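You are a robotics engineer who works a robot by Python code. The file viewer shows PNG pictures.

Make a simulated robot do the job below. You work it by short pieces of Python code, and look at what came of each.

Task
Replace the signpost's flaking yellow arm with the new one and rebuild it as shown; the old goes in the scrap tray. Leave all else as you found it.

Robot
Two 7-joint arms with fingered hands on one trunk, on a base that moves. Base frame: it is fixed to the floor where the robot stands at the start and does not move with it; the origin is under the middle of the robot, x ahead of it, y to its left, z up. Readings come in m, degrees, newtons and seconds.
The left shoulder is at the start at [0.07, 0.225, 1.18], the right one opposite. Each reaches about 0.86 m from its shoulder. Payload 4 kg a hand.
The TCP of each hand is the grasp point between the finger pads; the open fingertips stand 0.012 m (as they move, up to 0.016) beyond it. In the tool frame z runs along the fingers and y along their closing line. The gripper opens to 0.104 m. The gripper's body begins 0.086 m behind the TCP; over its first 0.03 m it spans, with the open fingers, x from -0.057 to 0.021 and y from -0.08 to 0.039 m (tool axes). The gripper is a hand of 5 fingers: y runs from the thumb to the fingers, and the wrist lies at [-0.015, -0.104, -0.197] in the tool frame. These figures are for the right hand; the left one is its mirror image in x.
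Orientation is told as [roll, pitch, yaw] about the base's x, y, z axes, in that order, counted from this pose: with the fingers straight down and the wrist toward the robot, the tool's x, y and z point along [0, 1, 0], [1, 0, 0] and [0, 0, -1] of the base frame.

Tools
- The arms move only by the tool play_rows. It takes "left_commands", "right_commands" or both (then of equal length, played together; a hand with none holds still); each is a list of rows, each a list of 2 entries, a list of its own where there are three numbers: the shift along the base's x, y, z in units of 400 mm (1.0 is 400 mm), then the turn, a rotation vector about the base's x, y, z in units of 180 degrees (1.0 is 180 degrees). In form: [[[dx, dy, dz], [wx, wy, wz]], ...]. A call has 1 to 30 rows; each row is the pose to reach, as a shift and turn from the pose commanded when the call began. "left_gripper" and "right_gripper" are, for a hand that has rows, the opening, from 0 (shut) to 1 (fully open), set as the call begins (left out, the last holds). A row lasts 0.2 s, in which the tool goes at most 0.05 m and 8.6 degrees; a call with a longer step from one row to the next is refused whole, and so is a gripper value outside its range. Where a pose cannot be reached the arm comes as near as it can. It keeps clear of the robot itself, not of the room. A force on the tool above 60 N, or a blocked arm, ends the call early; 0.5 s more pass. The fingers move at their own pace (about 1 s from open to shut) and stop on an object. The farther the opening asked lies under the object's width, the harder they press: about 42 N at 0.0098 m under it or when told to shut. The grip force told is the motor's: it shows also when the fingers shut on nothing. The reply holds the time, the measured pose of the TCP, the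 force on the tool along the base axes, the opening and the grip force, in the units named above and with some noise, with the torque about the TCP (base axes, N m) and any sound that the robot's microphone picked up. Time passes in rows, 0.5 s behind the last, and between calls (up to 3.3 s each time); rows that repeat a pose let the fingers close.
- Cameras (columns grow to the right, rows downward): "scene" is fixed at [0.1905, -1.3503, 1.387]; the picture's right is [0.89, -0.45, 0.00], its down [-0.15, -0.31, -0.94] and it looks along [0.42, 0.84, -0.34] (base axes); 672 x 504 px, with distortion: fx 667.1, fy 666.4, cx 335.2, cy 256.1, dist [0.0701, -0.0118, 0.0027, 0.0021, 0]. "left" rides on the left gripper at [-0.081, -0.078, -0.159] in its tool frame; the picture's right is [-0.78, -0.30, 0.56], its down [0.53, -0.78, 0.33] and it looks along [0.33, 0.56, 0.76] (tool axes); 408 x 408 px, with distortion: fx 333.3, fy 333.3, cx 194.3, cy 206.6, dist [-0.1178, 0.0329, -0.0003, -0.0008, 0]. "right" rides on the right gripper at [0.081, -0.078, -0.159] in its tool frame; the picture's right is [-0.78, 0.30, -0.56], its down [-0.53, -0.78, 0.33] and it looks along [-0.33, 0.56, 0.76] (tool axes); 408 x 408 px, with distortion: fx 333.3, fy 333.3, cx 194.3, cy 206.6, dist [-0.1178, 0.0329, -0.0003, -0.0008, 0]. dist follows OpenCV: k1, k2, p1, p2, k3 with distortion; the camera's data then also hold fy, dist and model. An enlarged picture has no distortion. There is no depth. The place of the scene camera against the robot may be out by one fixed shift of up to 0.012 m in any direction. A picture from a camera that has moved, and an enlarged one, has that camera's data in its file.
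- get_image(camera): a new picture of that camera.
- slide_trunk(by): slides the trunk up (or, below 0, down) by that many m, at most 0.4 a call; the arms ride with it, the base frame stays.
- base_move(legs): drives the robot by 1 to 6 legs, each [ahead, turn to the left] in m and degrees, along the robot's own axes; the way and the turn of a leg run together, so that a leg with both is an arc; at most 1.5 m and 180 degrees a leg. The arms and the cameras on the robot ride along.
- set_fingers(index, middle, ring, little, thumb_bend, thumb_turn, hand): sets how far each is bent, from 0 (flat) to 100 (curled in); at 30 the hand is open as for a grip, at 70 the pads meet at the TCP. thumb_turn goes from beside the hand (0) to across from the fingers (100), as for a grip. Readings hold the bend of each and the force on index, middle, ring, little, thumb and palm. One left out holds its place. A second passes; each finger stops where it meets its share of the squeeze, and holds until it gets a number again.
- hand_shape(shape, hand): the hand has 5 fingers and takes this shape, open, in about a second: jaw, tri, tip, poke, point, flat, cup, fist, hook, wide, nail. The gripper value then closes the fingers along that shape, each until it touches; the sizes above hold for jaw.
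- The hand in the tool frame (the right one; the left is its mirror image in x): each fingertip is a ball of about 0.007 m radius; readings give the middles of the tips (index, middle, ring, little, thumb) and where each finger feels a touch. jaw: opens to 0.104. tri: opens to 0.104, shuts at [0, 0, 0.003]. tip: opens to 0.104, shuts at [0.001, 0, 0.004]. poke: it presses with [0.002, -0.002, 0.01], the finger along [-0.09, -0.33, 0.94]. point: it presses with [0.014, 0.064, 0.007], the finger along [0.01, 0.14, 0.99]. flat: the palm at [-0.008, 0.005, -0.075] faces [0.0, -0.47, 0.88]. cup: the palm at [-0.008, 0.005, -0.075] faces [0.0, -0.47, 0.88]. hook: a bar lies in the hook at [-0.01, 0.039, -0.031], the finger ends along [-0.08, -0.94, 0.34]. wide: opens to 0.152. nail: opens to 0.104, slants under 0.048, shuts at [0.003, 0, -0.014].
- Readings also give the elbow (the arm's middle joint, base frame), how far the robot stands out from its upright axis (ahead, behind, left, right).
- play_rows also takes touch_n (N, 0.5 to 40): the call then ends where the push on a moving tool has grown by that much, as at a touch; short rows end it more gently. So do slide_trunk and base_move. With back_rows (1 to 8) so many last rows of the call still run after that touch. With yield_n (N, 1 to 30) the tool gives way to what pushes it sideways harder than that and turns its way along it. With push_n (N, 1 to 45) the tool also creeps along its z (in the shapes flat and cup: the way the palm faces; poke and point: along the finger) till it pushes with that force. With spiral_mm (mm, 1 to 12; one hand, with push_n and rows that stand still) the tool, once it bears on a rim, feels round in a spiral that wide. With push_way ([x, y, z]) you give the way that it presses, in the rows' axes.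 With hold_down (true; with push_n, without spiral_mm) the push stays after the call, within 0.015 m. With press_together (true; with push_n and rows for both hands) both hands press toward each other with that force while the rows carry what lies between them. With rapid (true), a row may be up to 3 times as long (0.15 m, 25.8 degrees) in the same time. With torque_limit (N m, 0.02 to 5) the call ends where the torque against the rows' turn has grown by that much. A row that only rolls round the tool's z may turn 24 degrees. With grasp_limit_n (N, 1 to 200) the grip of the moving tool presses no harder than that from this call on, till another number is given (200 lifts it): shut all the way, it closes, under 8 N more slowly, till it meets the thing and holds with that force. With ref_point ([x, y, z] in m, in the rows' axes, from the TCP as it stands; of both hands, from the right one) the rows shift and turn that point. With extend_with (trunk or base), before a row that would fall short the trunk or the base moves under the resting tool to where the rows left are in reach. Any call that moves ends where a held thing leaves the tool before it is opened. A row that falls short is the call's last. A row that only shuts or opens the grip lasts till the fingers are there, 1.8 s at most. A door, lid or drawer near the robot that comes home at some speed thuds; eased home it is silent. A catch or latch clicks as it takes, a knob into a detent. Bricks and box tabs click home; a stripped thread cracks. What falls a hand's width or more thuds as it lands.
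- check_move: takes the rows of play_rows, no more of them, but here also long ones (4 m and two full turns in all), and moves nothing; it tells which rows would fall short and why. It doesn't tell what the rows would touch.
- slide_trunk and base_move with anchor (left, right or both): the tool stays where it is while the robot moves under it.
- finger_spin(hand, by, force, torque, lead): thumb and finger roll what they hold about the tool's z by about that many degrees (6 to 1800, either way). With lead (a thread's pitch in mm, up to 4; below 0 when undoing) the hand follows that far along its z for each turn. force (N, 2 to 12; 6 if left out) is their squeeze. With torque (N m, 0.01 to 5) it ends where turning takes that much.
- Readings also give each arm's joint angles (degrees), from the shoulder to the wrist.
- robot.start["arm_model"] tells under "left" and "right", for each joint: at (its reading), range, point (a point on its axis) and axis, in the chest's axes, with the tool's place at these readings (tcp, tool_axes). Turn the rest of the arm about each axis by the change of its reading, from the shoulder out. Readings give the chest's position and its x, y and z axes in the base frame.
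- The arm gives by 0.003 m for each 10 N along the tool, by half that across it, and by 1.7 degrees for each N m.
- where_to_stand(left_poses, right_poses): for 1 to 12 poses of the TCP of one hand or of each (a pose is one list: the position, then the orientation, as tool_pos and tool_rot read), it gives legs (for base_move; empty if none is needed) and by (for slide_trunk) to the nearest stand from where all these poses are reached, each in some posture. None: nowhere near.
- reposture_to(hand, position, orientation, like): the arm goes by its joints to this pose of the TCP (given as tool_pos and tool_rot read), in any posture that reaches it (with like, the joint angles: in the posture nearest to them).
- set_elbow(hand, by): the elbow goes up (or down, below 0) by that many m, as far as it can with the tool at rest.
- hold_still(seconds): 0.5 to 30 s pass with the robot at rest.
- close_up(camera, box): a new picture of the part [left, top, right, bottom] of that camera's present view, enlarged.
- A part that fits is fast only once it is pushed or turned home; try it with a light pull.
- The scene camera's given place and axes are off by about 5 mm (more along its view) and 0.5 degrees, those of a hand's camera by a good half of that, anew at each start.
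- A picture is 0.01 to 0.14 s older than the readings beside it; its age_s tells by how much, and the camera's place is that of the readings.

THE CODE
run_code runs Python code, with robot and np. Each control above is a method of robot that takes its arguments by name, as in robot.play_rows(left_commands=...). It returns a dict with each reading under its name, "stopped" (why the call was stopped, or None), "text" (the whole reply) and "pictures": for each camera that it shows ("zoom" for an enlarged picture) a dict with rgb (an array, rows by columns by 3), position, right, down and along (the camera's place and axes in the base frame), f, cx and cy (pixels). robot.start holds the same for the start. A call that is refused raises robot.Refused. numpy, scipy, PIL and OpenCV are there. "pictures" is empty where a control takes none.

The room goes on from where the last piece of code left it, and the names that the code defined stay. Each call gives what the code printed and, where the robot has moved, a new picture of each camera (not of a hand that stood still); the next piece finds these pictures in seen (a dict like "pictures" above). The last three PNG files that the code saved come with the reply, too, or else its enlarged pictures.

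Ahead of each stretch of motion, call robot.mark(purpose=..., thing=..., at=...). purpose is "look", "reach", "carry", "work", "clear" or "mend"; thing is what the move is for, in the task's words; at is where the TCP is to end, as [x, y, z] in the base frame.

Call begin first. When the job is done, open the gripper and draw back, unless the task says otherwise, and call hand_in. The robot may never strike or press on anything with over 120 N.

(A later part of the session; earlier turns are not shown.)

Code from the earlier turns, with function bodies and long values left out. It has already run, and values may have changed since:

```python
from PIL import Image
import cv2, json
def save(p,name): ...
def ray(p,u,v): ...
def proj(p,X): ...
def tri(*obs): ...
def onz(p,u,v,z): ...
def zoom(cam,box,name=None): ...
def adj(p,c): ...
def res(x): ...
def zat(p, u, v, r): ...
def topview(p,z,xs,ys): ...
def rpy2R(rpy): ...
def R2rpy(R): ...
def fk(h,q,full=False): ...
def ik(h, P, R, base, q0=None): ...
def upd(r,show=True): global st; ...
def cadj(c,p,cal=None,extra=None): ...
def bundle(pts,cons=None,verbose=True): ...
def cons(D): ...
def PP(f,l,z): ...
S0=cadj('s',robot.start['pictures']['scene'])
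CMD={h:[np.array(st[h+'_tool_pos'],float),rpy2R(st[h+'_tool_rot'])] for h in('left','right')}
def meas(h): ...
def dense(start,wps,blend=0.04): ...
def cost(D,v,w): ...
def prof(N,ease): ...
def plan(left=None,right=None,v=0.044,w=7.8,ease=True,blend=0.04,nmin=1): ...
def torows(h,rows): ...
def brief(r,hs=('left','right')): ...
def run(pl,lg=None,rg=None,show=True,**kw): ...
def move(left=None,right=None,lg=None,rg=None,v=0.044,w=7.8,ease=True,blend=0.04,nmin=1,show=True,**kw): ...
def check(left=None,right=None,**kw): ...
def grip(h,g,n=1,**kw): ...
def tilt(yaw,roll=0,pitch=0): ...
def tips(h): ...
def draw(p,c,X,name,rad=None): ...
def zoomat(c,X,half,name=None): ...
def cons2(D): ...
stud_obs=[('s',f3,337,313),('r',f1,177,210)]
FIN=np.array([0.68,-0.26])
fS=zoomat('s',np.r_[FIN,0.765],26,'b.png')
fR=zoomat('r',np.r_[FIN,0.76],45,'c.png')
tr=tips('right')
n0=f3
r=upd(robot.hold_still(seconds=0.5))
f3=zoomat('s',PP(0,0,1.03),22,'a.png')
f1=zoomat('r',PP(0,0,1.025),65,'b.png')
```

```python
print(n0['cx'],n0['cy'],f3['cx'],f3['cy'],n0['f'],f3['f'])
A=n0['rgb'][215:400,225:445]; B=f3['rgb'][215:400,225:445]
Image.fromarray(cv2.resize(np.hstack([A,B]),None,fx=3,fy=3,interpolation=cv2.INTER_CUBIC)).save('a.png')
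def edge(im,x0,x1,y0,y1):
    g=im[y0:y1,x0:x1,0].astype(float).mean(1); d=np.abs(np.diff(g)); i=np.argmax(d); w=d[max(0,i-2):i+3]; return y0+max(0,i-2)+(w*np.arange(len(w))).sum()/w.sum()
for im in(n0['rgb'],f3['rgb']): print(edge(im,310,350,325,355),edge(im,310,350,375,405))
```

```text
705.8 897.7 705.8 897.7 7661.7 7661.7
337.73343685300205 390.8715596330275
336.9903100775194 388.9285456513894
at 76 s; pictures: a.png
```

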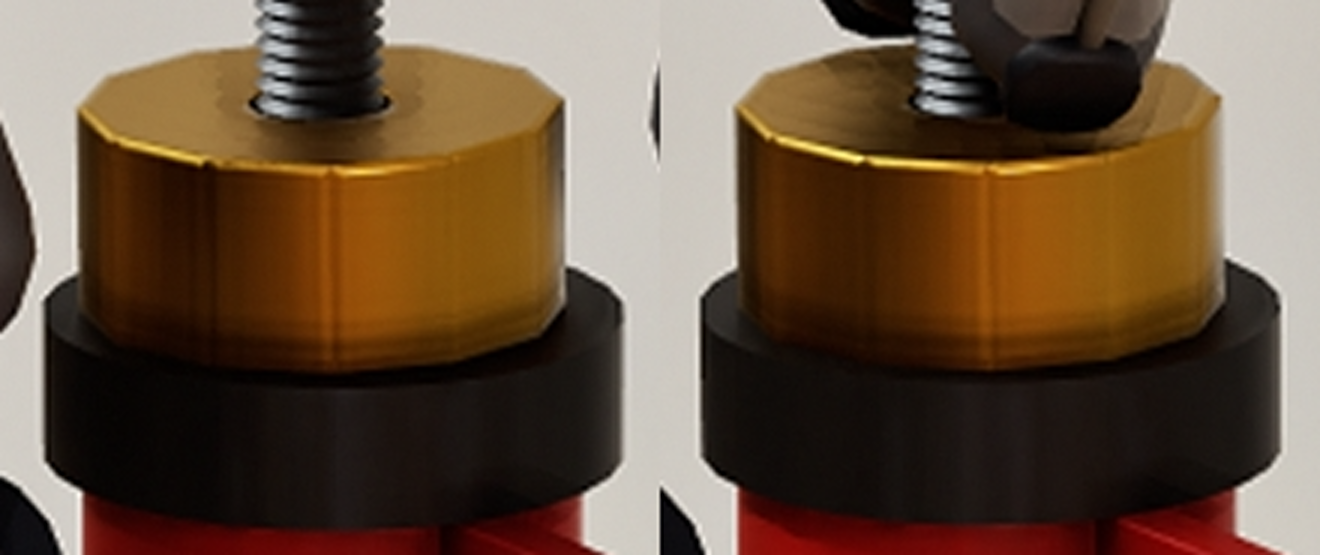

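```python
CMD['right']=[np.array([0.7566,-0.0837,1.0414]),rpy2R([-0.2,0.1,-91.0])]
robot.mark(purpose='mend',thing='brass nut: grip it anew',at=list(PP(0,0,1.0265)))
pl=plan(right=[(PP(0,0,1.0265),[0,0,-91])],v=0.01); pl['right']=[tuple(CMD['right'])]*2+pl['right']
r=run(pl,rg=0.43)
tr=tips('right')
f3=zoomat('s',PP(0,0,1.03),22); draw(f3,'s',np.r_[tr[[0,4]],[PP(0,0,1.0455)]],'a.png',.007)
f1=zoomat('r',PP(0,0,1.025),65); draw(f1,'r',np.r_[tr[[0,4]],[PP(0,0,1.0455)]],'b.png',.007)
```

```text
t 78.4 stopped: None
  right pos [0.7565, -0.0884, 1.0272] rot [-0.2, 0.1, -91.0] F [-0.2, -0.2, 0.8] T [0.0, -0.01, 0.01] open 0.0452 grip 0.0 [0.1, 0.0, 0.0, 0.0, 0.0, 0.1] q [118.8, 1.6, -125.8, 73.8, -69.8, 101.1, -32.1] dev mm [ 0.  -0.2  0.7]
  >> left_touch: [[-0.008, 0.0003, 0.0034], [0.0095, -0.0003, 0.0045], -, -, [-0.001, -0.0042, 0.0031]]
  >> right joints allow a turn about the tool's z of: [210.0, -140.0]
at 78 s; pictures: scene, right, a.png, b.png
```

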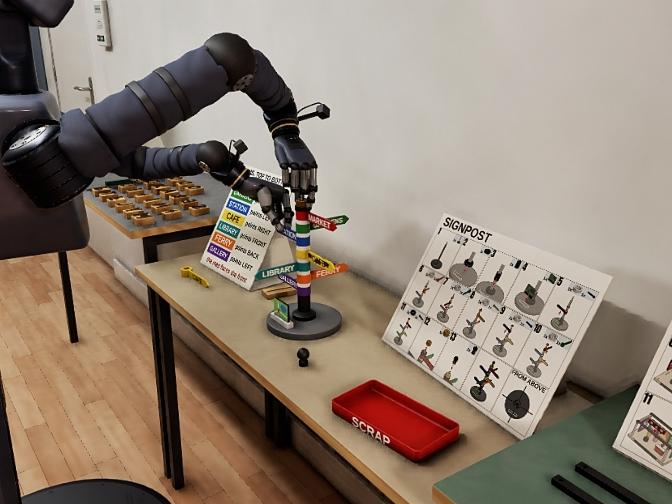

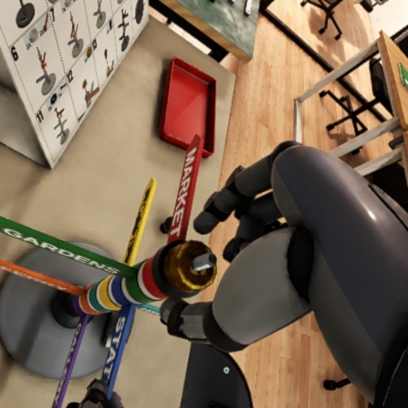

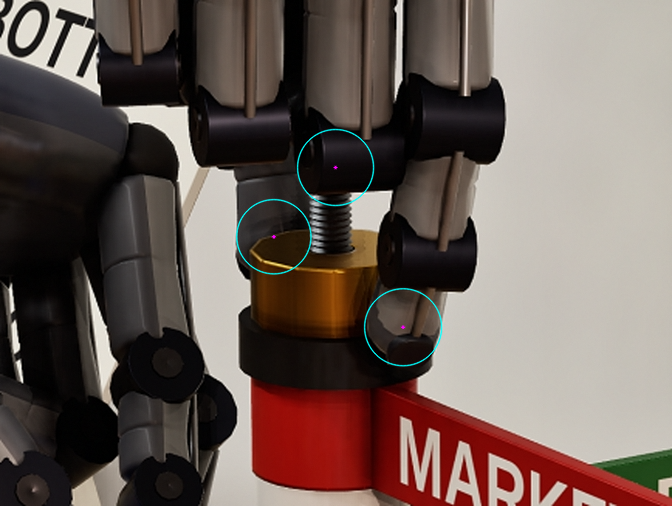

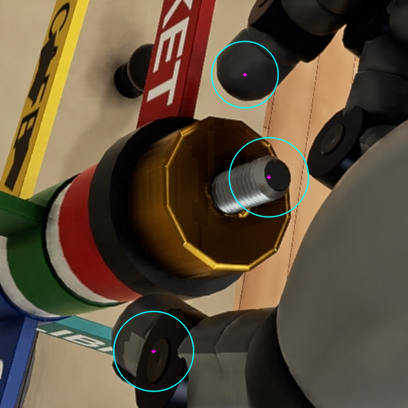

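```python
stud_obs.append(('r',f1,278,176))
post=np.array([0.7558,-0.0882])
robot.mark(purpose='work',thing='unscrew the brass nut',at=list(PP(0,0,1.0265)))
r=run({'right':[(PP(0,0,1.0262),CMD['right'][1])]*2},rg=0,grasp_limit_n=22,show=False)
if r['right_finger_force']<5: r=grip('right',None,n=3,show=False)
brief(r,('right',)); print(r['right_fingertips'])
r=move(right=[(PP(0,0,1.0262),[0,0,-51])],w=5,ease=False,torque_limit=0.7); print(r['right_fingertips'], r['left_force'])
f3=zoomat('s',PP(0,0,1.03),22,'a.png'); f1=zoomat('r',PP(0,0,1.025),65,'b.png')
```

```text
t 80.3 stopped: None
  right pos [0.7547, -0.0893, 1.0279] rot [-0.3, 0.1, -91.2] F [-1.8, 0.2, -1.4] T [0.0, 0.01, -0.13] open 0.023 grip 21.6 [19.2, 0.0, 0.0, 0.0, 19.6, 0.1] q [118.8, 1.7, -125.8, 74.1, -69.6, 101.1, -31.8] dev mm [-1.1 -1.1  1.7]
  >> left_touch: [[-0.0075, 0.0, 0.0052], [0.0089, -0.0004, 0.0038], -, -, [-0.0013, -0.004, 0.0034]]
  >> right_touch: [[0.0027, 0.014, 0.0031], -, -, -, [0.0012, -0.0151, 0.0028]]
  >> right joints allow a turn about the tool's z of: [210.0, -140.0]
[[0.0023, 0.0171, 0.004], [-0.0087, -0.0041, -0.0536], [-0.025, -0.0063, -0.0619], [-0.0363, -0.0079, -0.0675], [0.0013, -0.0188, 0.0028]]
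t 82.4 stopped: None
  right pos [0.7561, -0.0889, 1.0283] rot [0.1, 0.0, -51.0] F [0.1, 0.0, 1.8] T [-0.03, -0.03, -0.02] open 0.0159 grip 21.6 [22.6, 0.1, 0.0, 0.0, 21.3, 0.0] q [119.5, 13.5, -118.1, 95.0, -92.7, 90.1, -54.3] dev mm [ 0.3 -0.7  2.1]
  >> left_touch: [[-0.0085, 0.0, 0.0037], [0.0086, -0.0006, 0.0045], -, -, [-0.0012, -0.0036, 0.0024]]
  >> right_touch: [[-0.0004, 0.0147, 0.0048], -, -, -, [-0.0002, -0.0152, 0.0032]]
  >> right joints allow a turn about the tool's z of: [250.0, -100.0]
[[-0.0006, 0.0146, 0.0043], [-0.0091, -0.002, -0.0594], [-0.0255, -0.0043, -0.0662], [-0.0371, -0.0058, -0.0695], [0.0002, -0.0158, 0.0032]] [0.2, 0.4, 0.5]
at 82 s; pictures: scene, right, a.png, b.png
```

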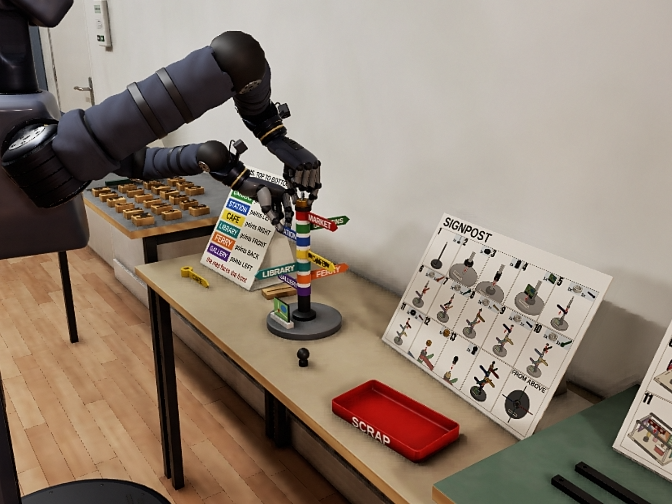

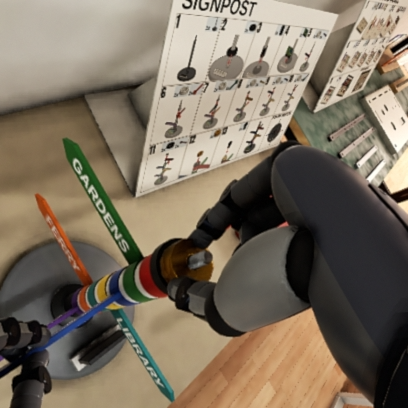

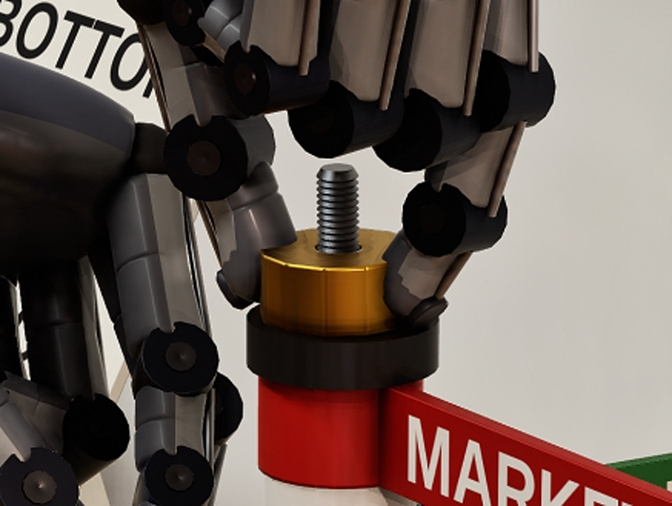

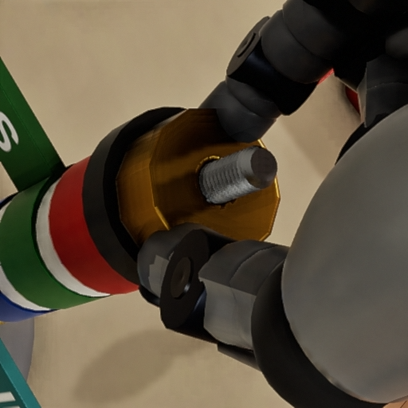

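```python
r=move(right=[(PP(0,0,1.0265),[0,0,30])],w=12,rg=0,grasp_limit_n=7); print(r['right_fingertips'], r['left_force'])
f3=zoomat('s',PP(0,0,1.03),22,'a.png'); f1=zoomat('r',PP(0,0,1.025),65,'b.png'); f2=zoom('left',[340,80,408,180],'c.png')
```

```text
t 84.9 stopped: None
  right pos [0.7565, -0.0882, 1.0285] rot [-0.2, -0.3, 30.2] F [-1.3, 1.3, 1.6] T [0.01, -0.03, 0.03] open 0.0146 grip 7.1 [7.8, 0.0, 0.0, 0.1, 8.0, 0.0] q [117.1, 37.8, -115.2, 106.9, -97.7, 47.3, -135.2] dev mm [0.7 0.  2. ]
  >> left_touch: [[-0.0093, -0.0007, 0.0044], [0.0084, -0.0002, 0.0066], -, -, [-0.0011, -0.0049, 0.004]]
  >> right_touch: [[0.0012, 0.0143, 0.0045], -, -, -, [-0.0002, -0.0154, 0.0026]]
  >> right joints allow a turn about the tool's z of: [330.0, -20.0]
[[0.0008, 0.0146, 0.0046], [-0.0091, -0.002, -0.0594], [-0.0255, -0.0043, -0.0662], [-0.0372, -0.0066, -0.0713], [-0.0004, -0.0169, 0.0034]] [0.7, -0.8, 0.2]
at 85 s; pictures: scene, right, a.png, b.png, c.png
```

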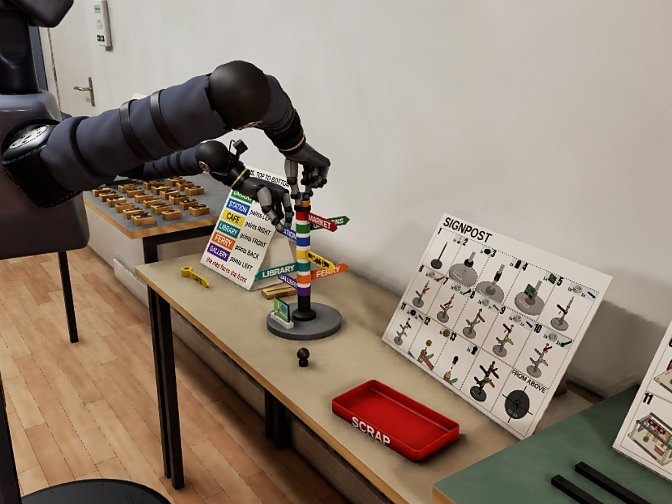

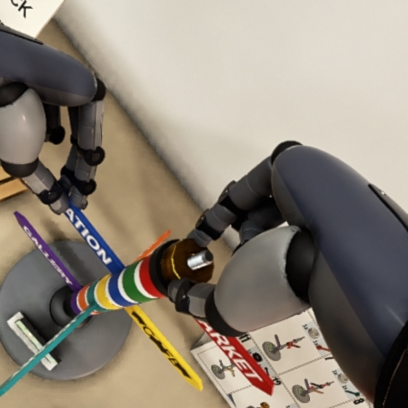

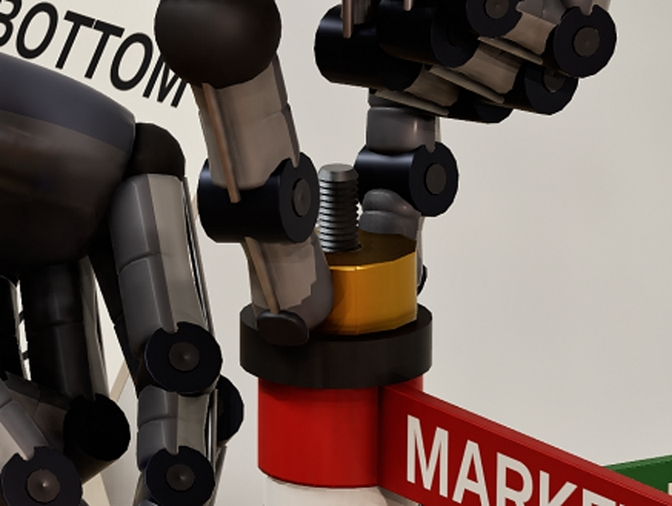

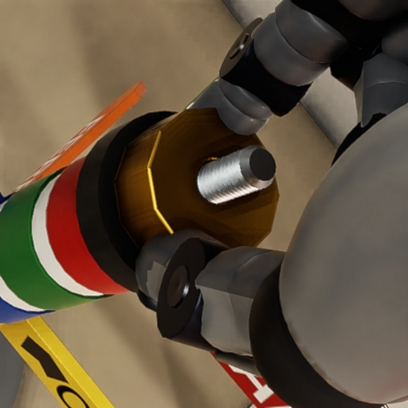

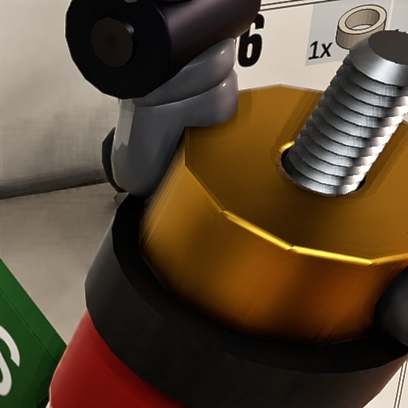

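```python
CMD['right'][0]=CMD['right'][0]+[0,0,0.001]
RO=rpy2R([0,0,15]); tipI=np.array([0.001,0.0455,0.004])
def orb(ang,rad,z,c=None):
    c=post if c is None else c
    return np.r_[c+rad*np.array([np.cos(np.radians(ang)),np.sin(np.radians(ang))]),z]-RO@tipI
robot.mark(purpose='work',thing='spin the brass nut up with a fingertip',at=list(orb(15,0.024,1.0255)))
pl=plan(right=[(orb(15,0.024,1.0255),RO)],nmin=5); 
r=run(pl,rg=0.75); print(r['right_fingertips'])
tr=tips('right')
f3=zoomat('s',PP(0,0,1.03),22); draw(f3,'s',np.r_[tr[[0]],[PP(0,0,1.0455)]],'a.png',.007)
f1=zoomat('r',PP(0,0,1.025),55); draw(f1,'r',np.r_[tr[[0]],[PP(0,0,1.0455)]],'b.png',.007)
f2=zoom('left',[328,70,408,180],'c.png')
```

```text
t 86.3 stopped: None
  right pos [0.7351, -0.0965, 1.0279] rot [0.1, -0.1, 14.9] F [0.5, 0.9, -0.1] T [0.0, 0.0, 0.02] open 0.077 grip 0.1 [0.1, 0.1, 0.0, 0.0, 0.0, 0.0] q [121.0, 36.9, -117.4, 113.7, -105.9, 55.2, -110.9] dev mm [-0.2 -1.8 -1.6]
  >> left_touch: [[-0.0097, -0.0005, 0.0042], [0.0083, -0.0003, 0.0072], -, -, [-0.0017, -0.0044, 0.0027]]
  >> right joints allow a turn about the tool's z of: [320.0, -30.0]
[[0.0002, 0.0493, 0.0026], [-0.0092, -0.0037, -0.048], [-0.0251, -0.0067, -0.0555], [-0.0357, -0.0087, -0.0624], [0.0001, -0.0465, 0.003]]
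at 86 s; pictures: scene, right, a.png, b.png, c.png
```

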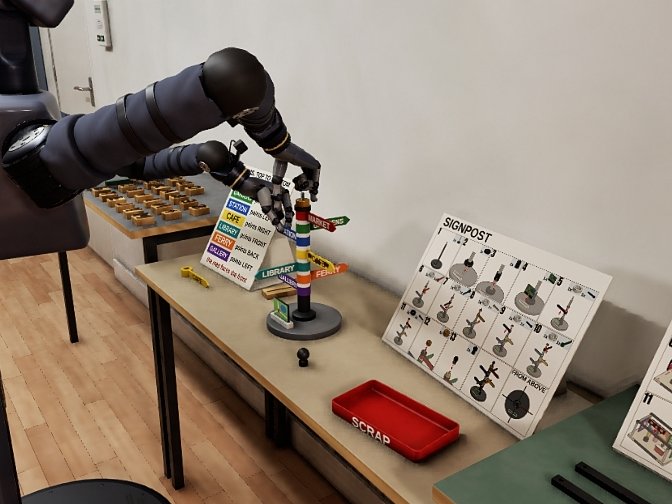

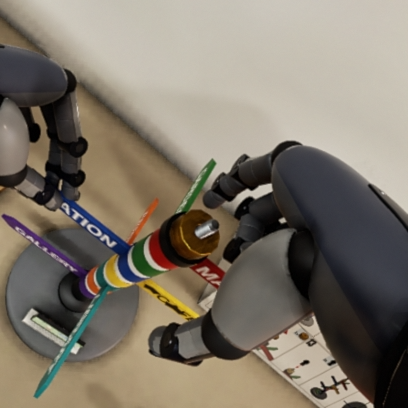

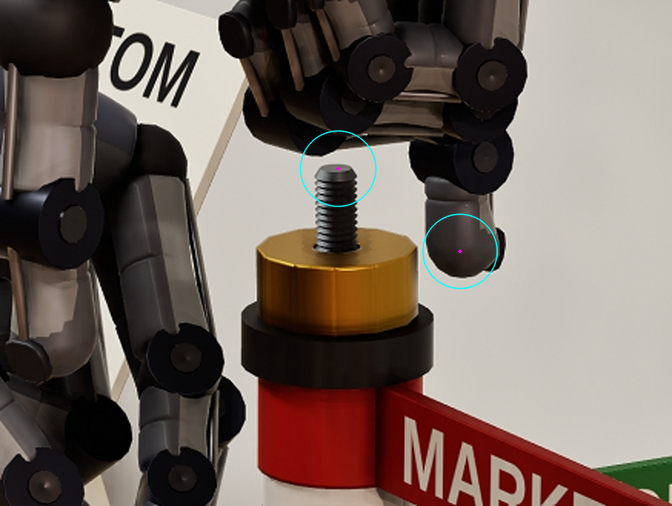

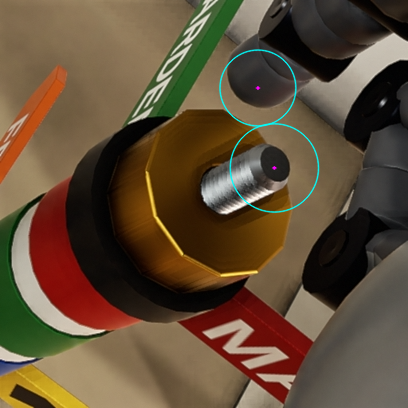

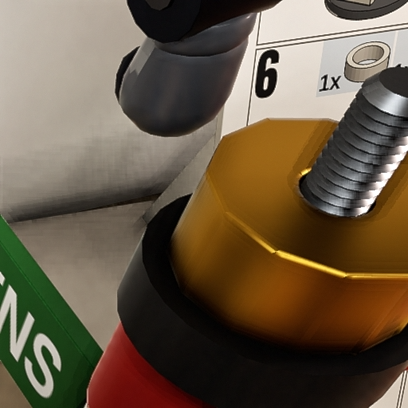

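```python
tipI=np.array([0.0002,0.0490,0.0026])
ANG=15.; 
def orbit(nrows,z0,dz,rad=0.0207,step=30,lead_in=True,**kw):
    global ANG
    rows=[]
    for i in range(nrows):
        ANG+=step*(0.5 if i in(0,nrows-1) else 1)
        rr=rad+(0.002 if (i==0 and lead_in) else 0)-(0.0008 if i==nrows-1 else 0)
        rows.append((orb(ANG,rr,z0+dz*(i+1)/nrows),RO))
    return run({'right':rows},**kw)
sbox=[int(round(x)) for x in (lambda u,v:(u-29.3,v-22,u+29.3,v+22))(*proj(cadj('s',robot.start['pictures']['scene']),PP(0,0,1.03))[0])]
r=orbit(25,1.0250,0.002); print(r['right_fingertips'][0],r['left_force'])
f3=zoom('scene',sbox,'a.png'); f2=zoom('left',[328,70,408,180],'c.png')
```

```text
t 91.8 stopped: None
  right pos [0.7296, -0.0963, 1.0288] rot [0.1, -0.1, 14.8] F [1.2, 0.3, -0.9] T [0.02, -0.01, -0.06] open 0.0778 grip 0.1 [1.2, 0.1, 0.0, 0.0, 0.1, 0.0] q [120.7, 37.7, -116.7, 115.3, -106.7, 56.3, -110.0] dev mm [ 1.9 -0.4 -0.8]
  >> left_touch: [[-0.01, 0.0001, 0.0036], [0.0084, -0.0004, 0.0071], -, -, [-0.0008, -0.0044, 0.0029]]
  >> right_touch: [[-0.0014, 0.0433, 0.0025], -, -, -, -]
  >> right joints allow a turn about the tool's z of: [320.0, -30.0]
[0.0001, 0.0482, 0.0036] [0.2, -0.3, 0.9]
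at 92 s; pictures: scene, right, a.png, c.png
```

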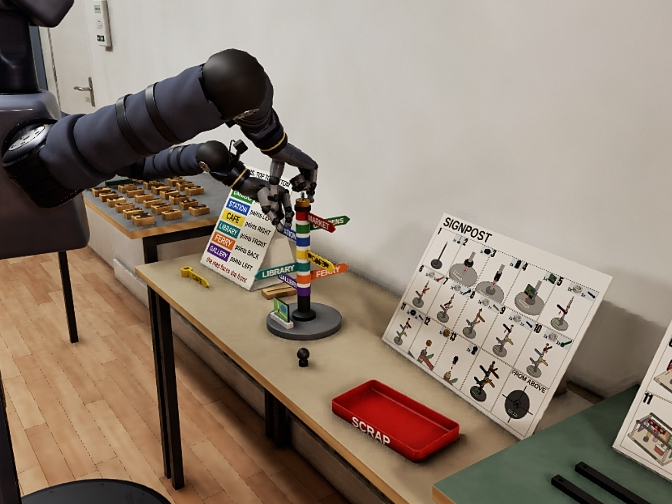

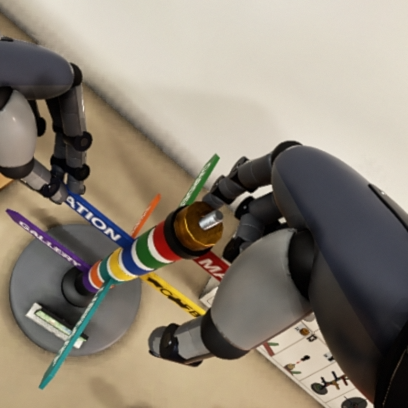

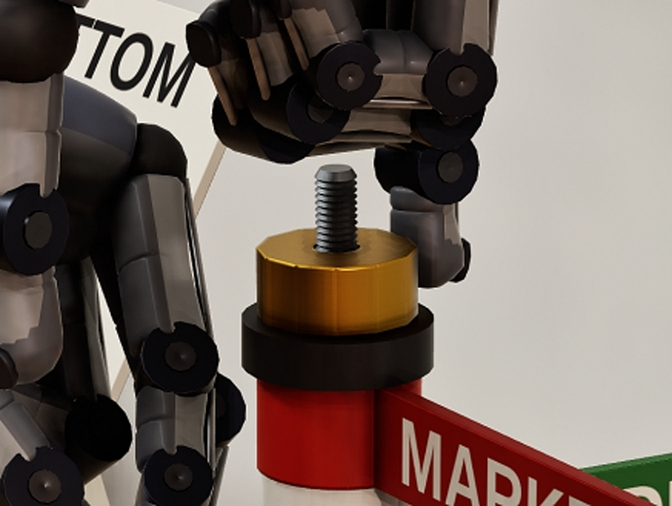

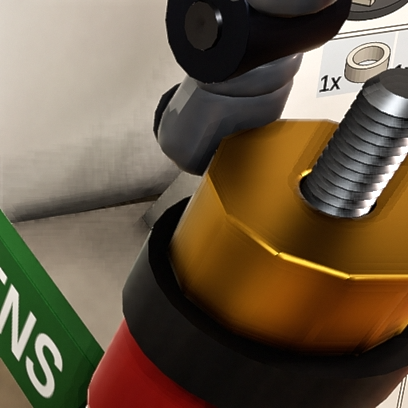

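```python
r=orbit(13,1.0250,0.001,rad=0.0185,lead_in=False); print(r['right_fingertips'][0],r['left_force'])
f3=zoom('scene',sbox,'a.png'); f2=zoom('left',[328,70,408,180],'c.png')
```

```text
t 94.9 stopped: None
  right pos [0.7259, -0.0959, 1.0288] rot [0.1, -0.1, 14.9] F [0.9, -0.8, -0.1] T [0.0, -0.01, -0.08] open 0.0798 grip 0.1 [1.1, 0.0, 0.1, 0.0, 0.0, 0.0] q [121.4, 37.6, -117.8, 115.9, -107.0, 55.5, -109.2] dev mm [0.3 0.6 0.2]
  >> left_touch: [[-0.01, -0.0003, 0.0045], [0.0086, 0.0002, 0.007], -, -, [-0.0023, -0.0047, 0.0029]]
  >> right_touch: [[-0.0002, 0.0449, 0.0023], -, -, -, -]
  >> right joints allow a turn about the tool's z of: [320.0, -30.0]
[0.0001, 0.0482, 0.0036] [0.2, -0.4, 0.0]
at 95 s; pictures: scene, a.png, c.png
```

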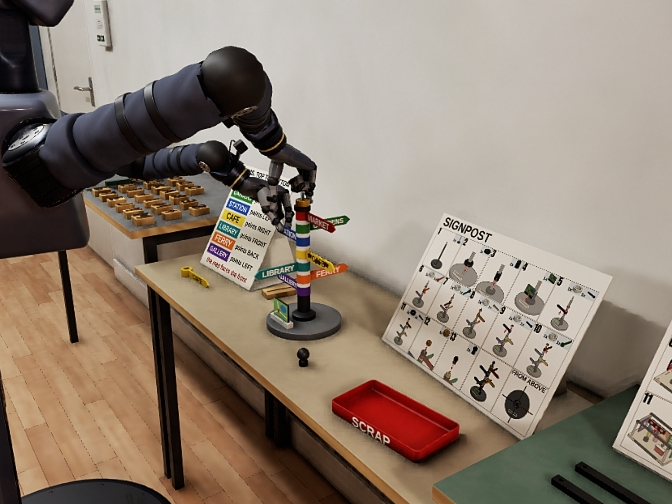

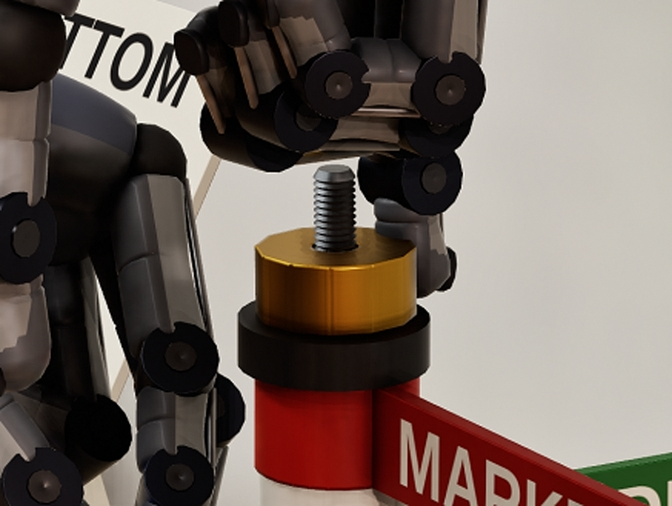

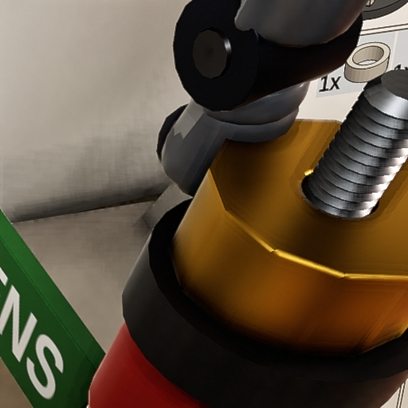

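```python
r=orbit(13,1.0252,0.001,rad=0.0158,lead_in=True); print(r['right_fingertips'][0],r['left_force'])
f3=zoom('scene',sbox,'a.png'); f2=zoom('left',[328,70,408,180],'c.png')
```

```text
t 98.0 stopped: None
  right pos [0.7254, -0.0969, 1.0273] rot [0.1, -0.1, 14.8] F [3.5, 0.5, -1.0] T [-0.02, 0.05, -0.03] open 0.0785 grip 0.0 [3.5, 0.0, 0.1, 0.0, 0.0, 0.0] q [121.8, 37.8, -117.9, 116.3, -106.7, 55.7, -109.1] dev mm [ 2.4  0.3 -1.5]
  >> left_touch: [[-0.0089, -0.0005, 0.0044], [0.0068, 0.0006, 0.0072], -, -, [-0.0017, -0.0048, 0.003]]
  >> right_touch: [[0.0005, 0.0456, 0.0013], -, -, -, -]
  >> right joints allow a turn about the tool's z of: [320.0, -30.0]
[0.0, 0.0518, 0.003] [0.2, -0.3, -0.9]
at 98 s; pictures: scene, a.png, c.png
```

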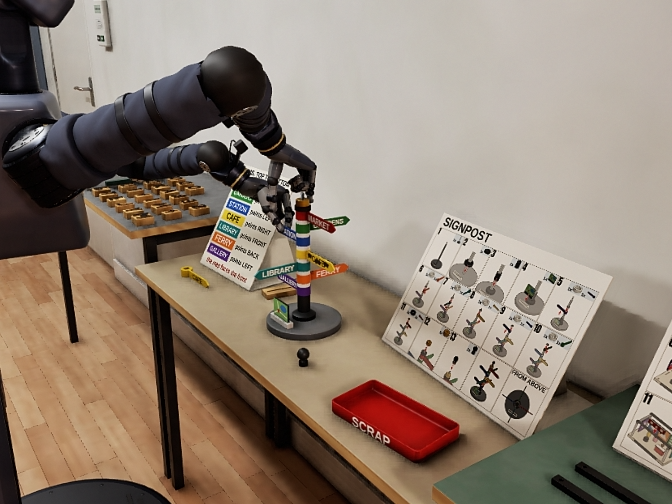

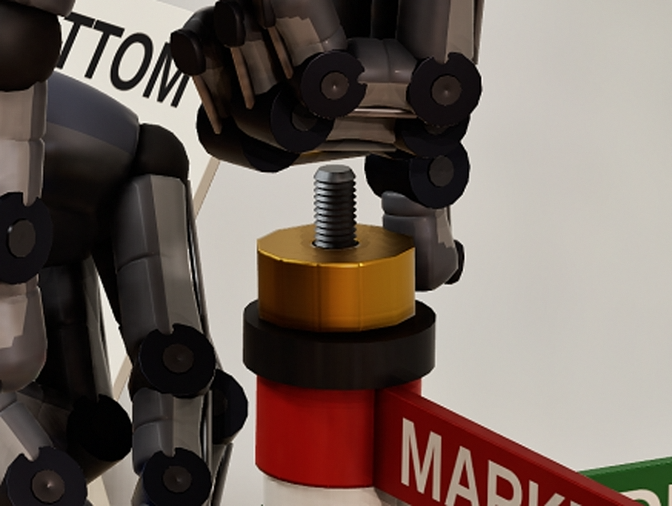

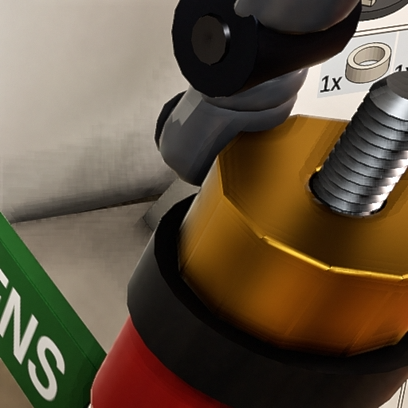

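```python
r=orbit(25,1.0258,0.002,rad=0.0145,lead_in=True); print(r['right_fingertips'][0],r['left_force'])
f3=zoom('scene',sbox,'a.png'); f2=zoom('left',[328,70,408,180],'c.png')
```

```text
t 103.5 stopped: None
  right pos [0.7233, -0.097, 1.0311] rot [0.1, -0.2, 14.8] F [3.5, 0.1, 0.6] T [0.01, -0.02, -0.05] open 0.0804 grip 0.1 [3.4, 0.0, 0.0, 0.1, 0.0, 0.0] q [122.3, 37.8, -118.1, 116.6, -106.6, 55.6, -108.9] dev mm [1.5 0.5 0.7]
  >> left_touch: [[-0.0092, 0.0006, 0.0035], [0.0076, -0.0001, 0.0057], -, -, [-0.0019, -0.0046, 0.0029]]
  >> right_touch: [[0.0016, 0.0473, -0.0002], -, -, -, -]
  >> right joints allow a turn about the tool's z of: [310.0, -30.0]
[0.001, 0.0532, 0.0037] [0.6, -0.5, -0.6]
at 103 s; pictures: scene, a.png, c.png
```

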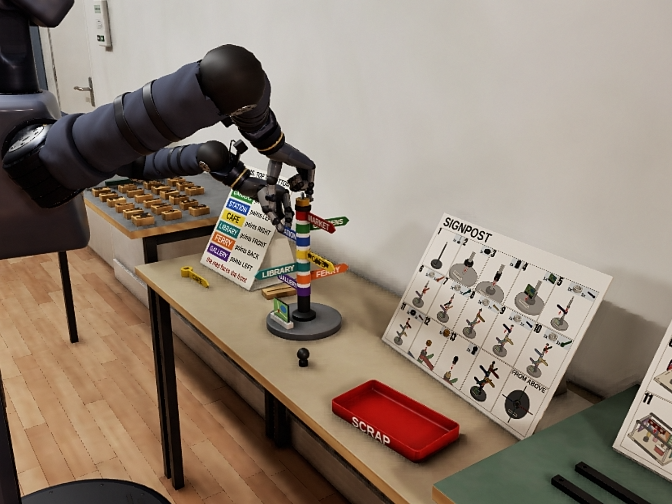

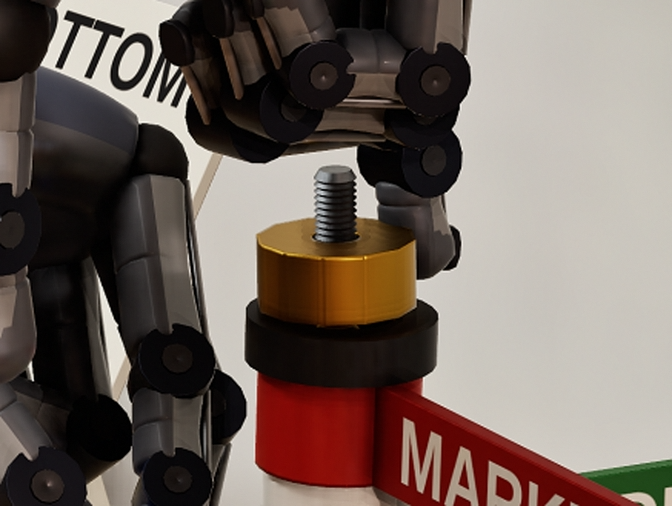

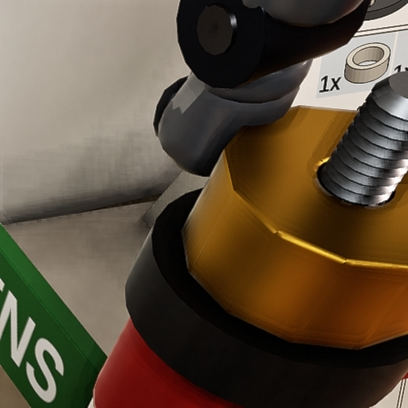

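```python
r=orbit(25,1.0275,0.0015,rad=0.014,lead_in=False); print(r['right_fingertips'][0],r['left_force'])
f3=zoom('scene',sbox,'a.png'); f2=zoom('left',[328,70,408,180],'c.png')
```

```text
t 109.0 stopped: None
  right pos [0.7221, -0.0984, 1.0318] rot [0.1, -0.1, 14.8] F [3.2, -0.2, -0.3] T [0.0, 0.01, -0.11] open 0.0791 grip 0.0 [4.2, 0.0, 0.0, 0.1, 0.1, 0.0] q [122.0, 38.1, -117.3, 116.7, -106.3, 56.3, -109.3] dev mm [ 0.8 -0.7  0.2]
  >> left_touch: [[-0.0093, -0.001, 0.004], [0.0067, 0.0004, 0.0069], -, -, [-0.002, -0.0027, 0.0028]]
  >> right_touch: [[0.0013, 0.048, 0.0003], -, -, -, -]
  >> right joints allow a turn about the tool's z of: [310.0, -30.0]
[-0.0001, 0.0527, 0.0031] [0.4, 0.8, 0.7]
at 110 s; pictures: scene, a.png, c.png
```

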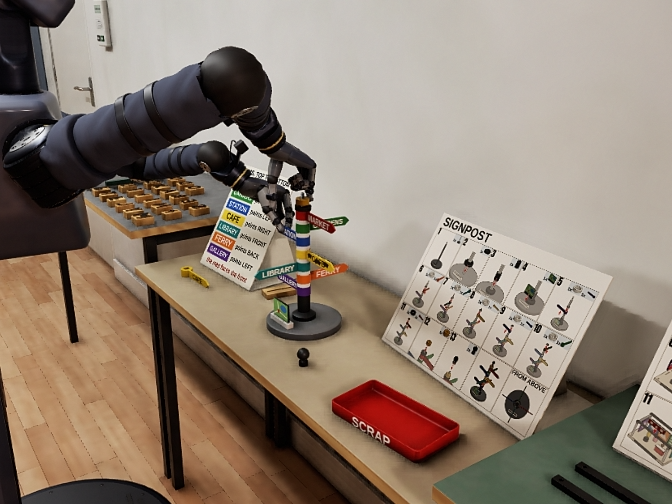

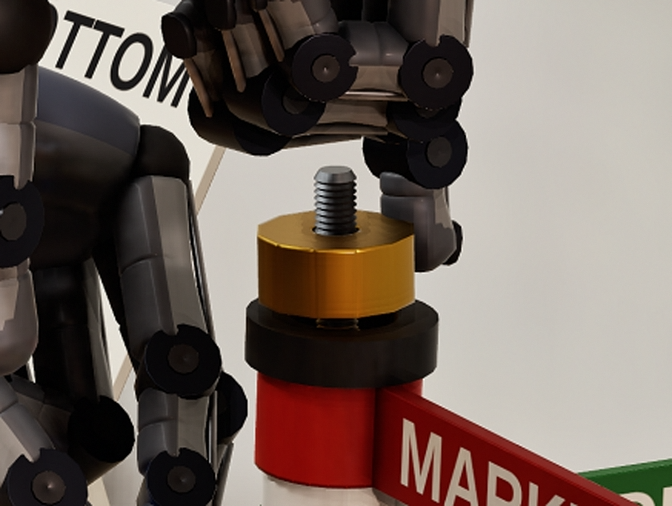

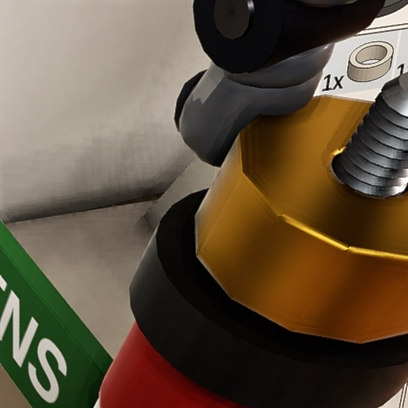

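```python
def nutz(p):
    im=p['rgb'].astype(int); m=((im[...,0]-im[...,2]>45)&(im[...,1]>0.42*im[...,0])&(im[...,1]<0.85*im[...,0])).astype(np.uint8)
    m[:,:245]=0; m[:,430:]=0; m[380:]=0
    m=cv2.morphologyEx(m,cv2.MORPH_OPEN,np.ones((7,7),np.uint8))
    n,lab,stt,_=cv2.connectedComponentsWithStats(m); k=1+np.argmax(stt[1:,4]); M=lab==k
    vs=[np.nonzero(M[:,c])[0].max() for c in range(318,356) if M[:,c].any()]
    return zat(cadj('s',p),337,float(np.median(vs))+1,0.0147), stt[k,0]+stt[k,2]/2
Z0=nutz(n0)[0]; print(Z0,nutz(f3))
zb=nutz(f3)[0]
for k in range(3):
    r=orbit(25,1.0253+(zb-Z0),0.0015,rad=0.014,lead_in=False,show=False)
    f3=zoom('scene',sbox,'a.png'); z2,cx=nutz(f3)
    print(k,'rise mm',round((z2-Z0)*1000,2),'cx',cx,r['stopped'],r['right_force'],r['right_finger forces'][0],[l for l in r['text'].split('\n') if 'heard' in l])
    if r['stopped'] or z2-zb<0.0006 or z2-zb>0.004 or 'heard' in r['text']: zb=z2; break
    zb=z2
f2=zoom('left',[328,60,408,180],'c.png')
```

```text
1.0185 (1.0207, np.float64(336.0))
0 rise mm 3.3 cx 333.5 None [5.2, 0.6, -1.1] 4.6 []
1 rise mm 3.0 cx 334.0 None [5.0, 1.3, -1.0] 4.8 []
at 121 s; pictures: scene, a.png, c.png
```

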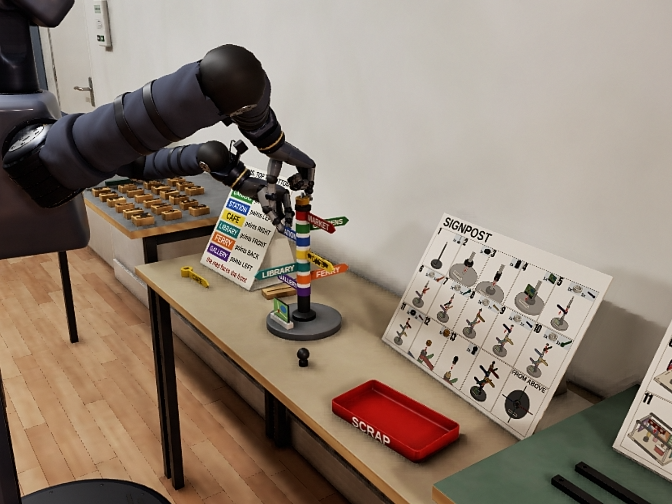

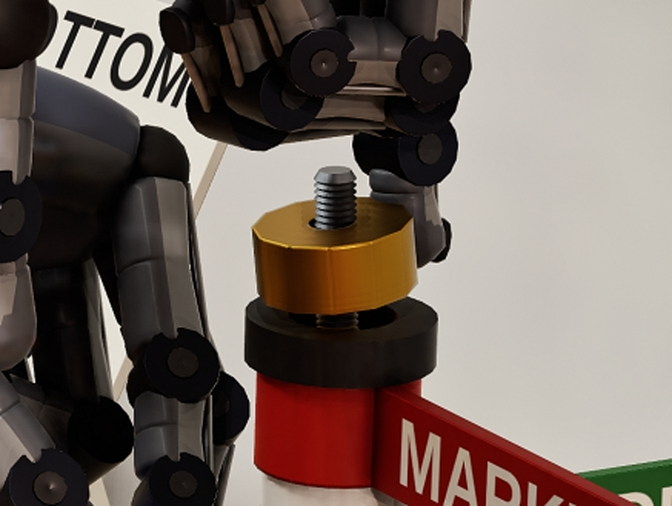

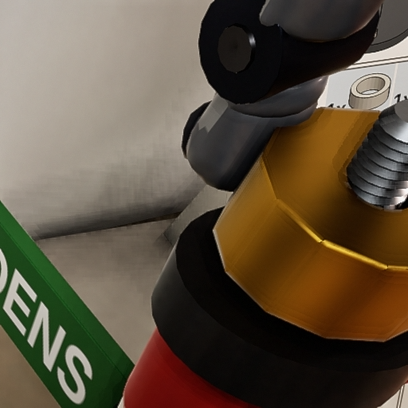

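```python
robot.mark(purpose='reach',thing='brass nut',at=list(PP(0,0,1.031)))
r=move(right=[(PP(0,0,1.031),[0,0,8.3])],v=0.015)
f3=zoom('scene',sbox,'a.png'); print(nutz(f3)); f2=zoom('left',[328,70,408,180],'c.png'); f1=zoomat('r',PP(0,0,1.03),60,'b.png')
nutstart=f3
```

```text
t 122.4 stopped: None
  right pos [0.7558, -0.0887, 1.0293] rot [-0.3, 0.0, 8.5] F [-0.6, 0.2, 0.1] T [0.0, 0.01, -0.01] open 0.0769 grip 0.1 [0.0, 0.1, 0.0, 0.0, 0.0, 0.0] q [120.2, 32.5, -117.4, 109.2, -106.1, 58.3, -105.2] dev mm [ 0.  -0.5 -1.7]
  >> left_touch: [[-0.0075, 0.0, 0.0036], [0.0064, -0.0001, 0.0064], -, -, [-0.001, -0.0045, 0.0036]]
  >> right joints allow a turn about the tool's z of: [310.0, -40.0]
(1.0215, np.float64(335.0))
at 122 s; pictures: scene, right, a.png, c.png, b.png
```

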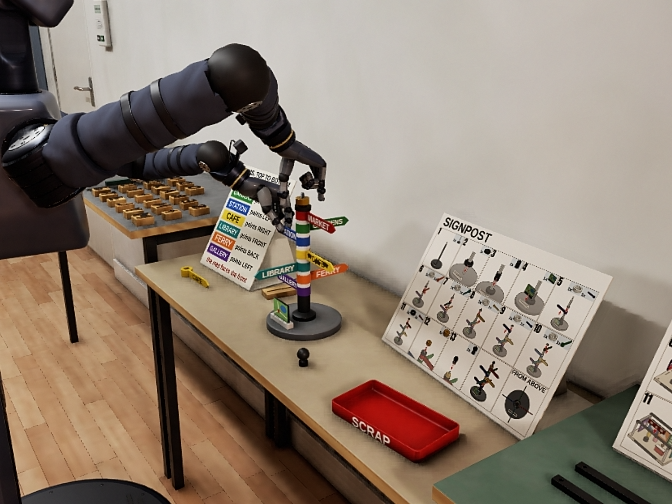

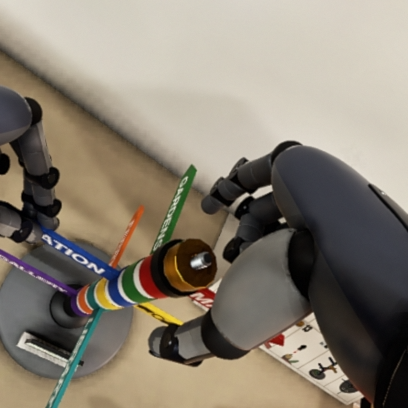

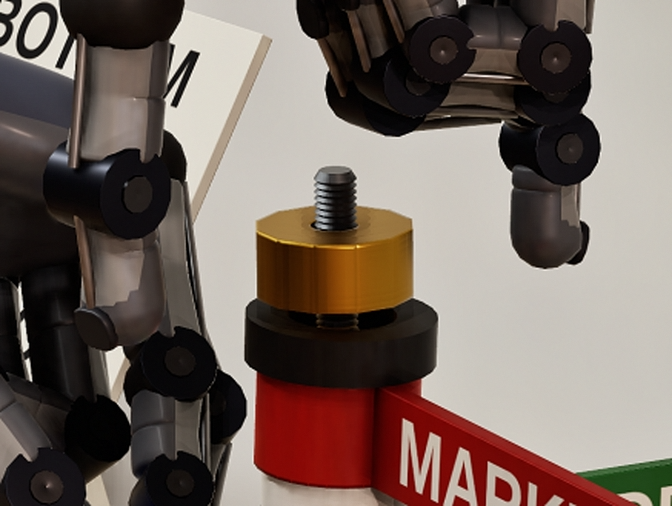

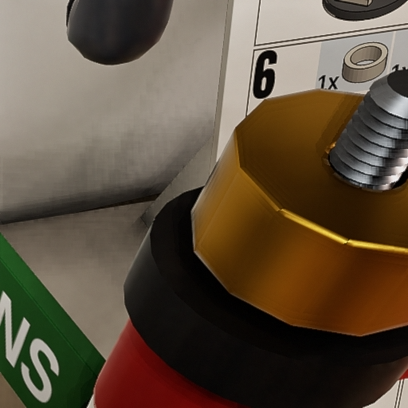

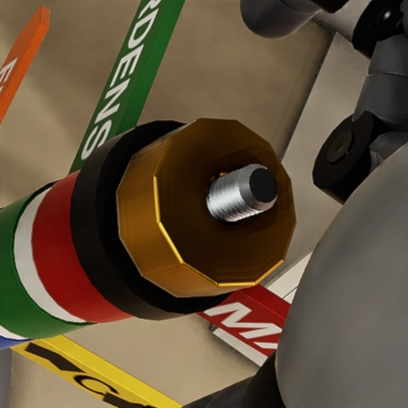

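```python
robot.mark(purpose='carry',thing='brass nut',at=list(PP(0,0,1.075)))
r=run({'right':[(PP(0,0,1.0325),CMD['right'][1])]*6},rg=0,grasp_limit_n=6); print(r['right_fingertips'])
if r['right_finger_force']<3: r=grip('right',None,n=2)
f3=zoom('scene',sbox,'a.png')
r=move(right=[(PP(0,0,1.075),None)],v=0.005,touch_n=4); print(r['right_fingertips'])
f3=zoomat('s',PP(0,0,1.05),26,'b.png'); f1=zoomat('r',PP(0,0,1.06),65,'c.png')
```

```text
t 124.1 stopped: None
  right pos [0.7567, -0.0879, 1.033] rot [-0.2, -0.1, 8.5] F [-0.5, -0.3, 0.8] T [-0.01, 0.01, 0.01] open 0.0355 grip 0.0 [0.0, 0.1, 0.0, 0.1, 0.0, 0.0] q [120.3, 32.4, -117.2, 109.0, -105.8, 58.4, -105.5] dev mm [0.9 0.3 0.5]
  >> left_mean force: [0.3, -1.4, 0.2]
  >> left_touch: [[-0.0097, -0.0007, 0.0038], [0.0069, 0.0004, 0.0055], -, -, [-0.0005, -0.0039, 0.0033]]
  >> right_mean force: [-0.33, -0.02, -0.07]
  >> right joints allow a turn about the tool's z of: [310.0, -40.0]
[[0.0001, 0.0218, 0.0045], [-0.0095, -0.0037, -0.0468], [-0.0251, -0.0067, -0.0555], [-0.0357, -0.0087, -0.0624], [0.0002, -0.0277, 0.0034]]
t 125.0 stopped: None
  right pos [0.757, -0.0878, 1.0329] rot [-0.2, -0.1, 8.5] F [0.8, -0.3, 0.6] T [0.02, 0.02, -0.02] open 0.0239 grip 5.3 [6.1, 0.0, 0.0, 0.0, 5.5, 0.0] q [120.3, 32.4, -117.2, 109.0, -105.8, 58.4, -105.5] dev mm [1.2 0.4 0.4]
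  >> left_mean force: [0.27, -0.68, 0.2]
  >> left_touch: [[-0.01, 0.0009, 0.0039], [0.0067, 0.0001, 0.0058], -, -, [-0.0013, -0.0043, 0.0027]]
  >> right_mean force: [0.51, 0.02, 0.33]
  >> right_touch: [[-0.0002, 0.0116, 0.0031], -, -, -, [-0.0001, -0.0161, 0.0031]]
  >> right joints allow a turn about the tool's z of: [310.0, -40.0]
t 127.7 stopped: None
  right pos [0.7574, -0.0892, 1.0746] rot [-0.2, -0.1, 8.5] F [0.4, -0.6, -0.2] T [-0.01, -0.04, -0.03] open 0.0216 grip 6.0 [6.1, 0.0, 0.0, 0.0, 6.2, 0.0] q [124.7, 32.5, -115.1, 106.9, -98.8, 60.7, -110.5] dev mm [ 1.6 -1.  -0.4]
  >> left_touch: [[-0.0096, -0.0005, 0.0038], [0.0072, 0.0004, 0.0061], -, -, [-0.0018, -0.0044, 0.0039]]
  >> right_touch: [[-0.0002, 0.0119, 0.0036], -, -, -, [0.0001, -0.0172, 0.0025]]
  >> right joints allow a turn about the tool's z of: [150.0, -40.0]
[[0.0001, 0.0172, 0.0055], [-0.0069, -0.0028, -0.0582], [-0.0246, -0.0056, -0.0656], [-0.0372, -0.0066, -0.0708], [0.0011, -0.022, 0.003]]
at 128 s; pictures: scene, right, a.png, b.png, c.png
```

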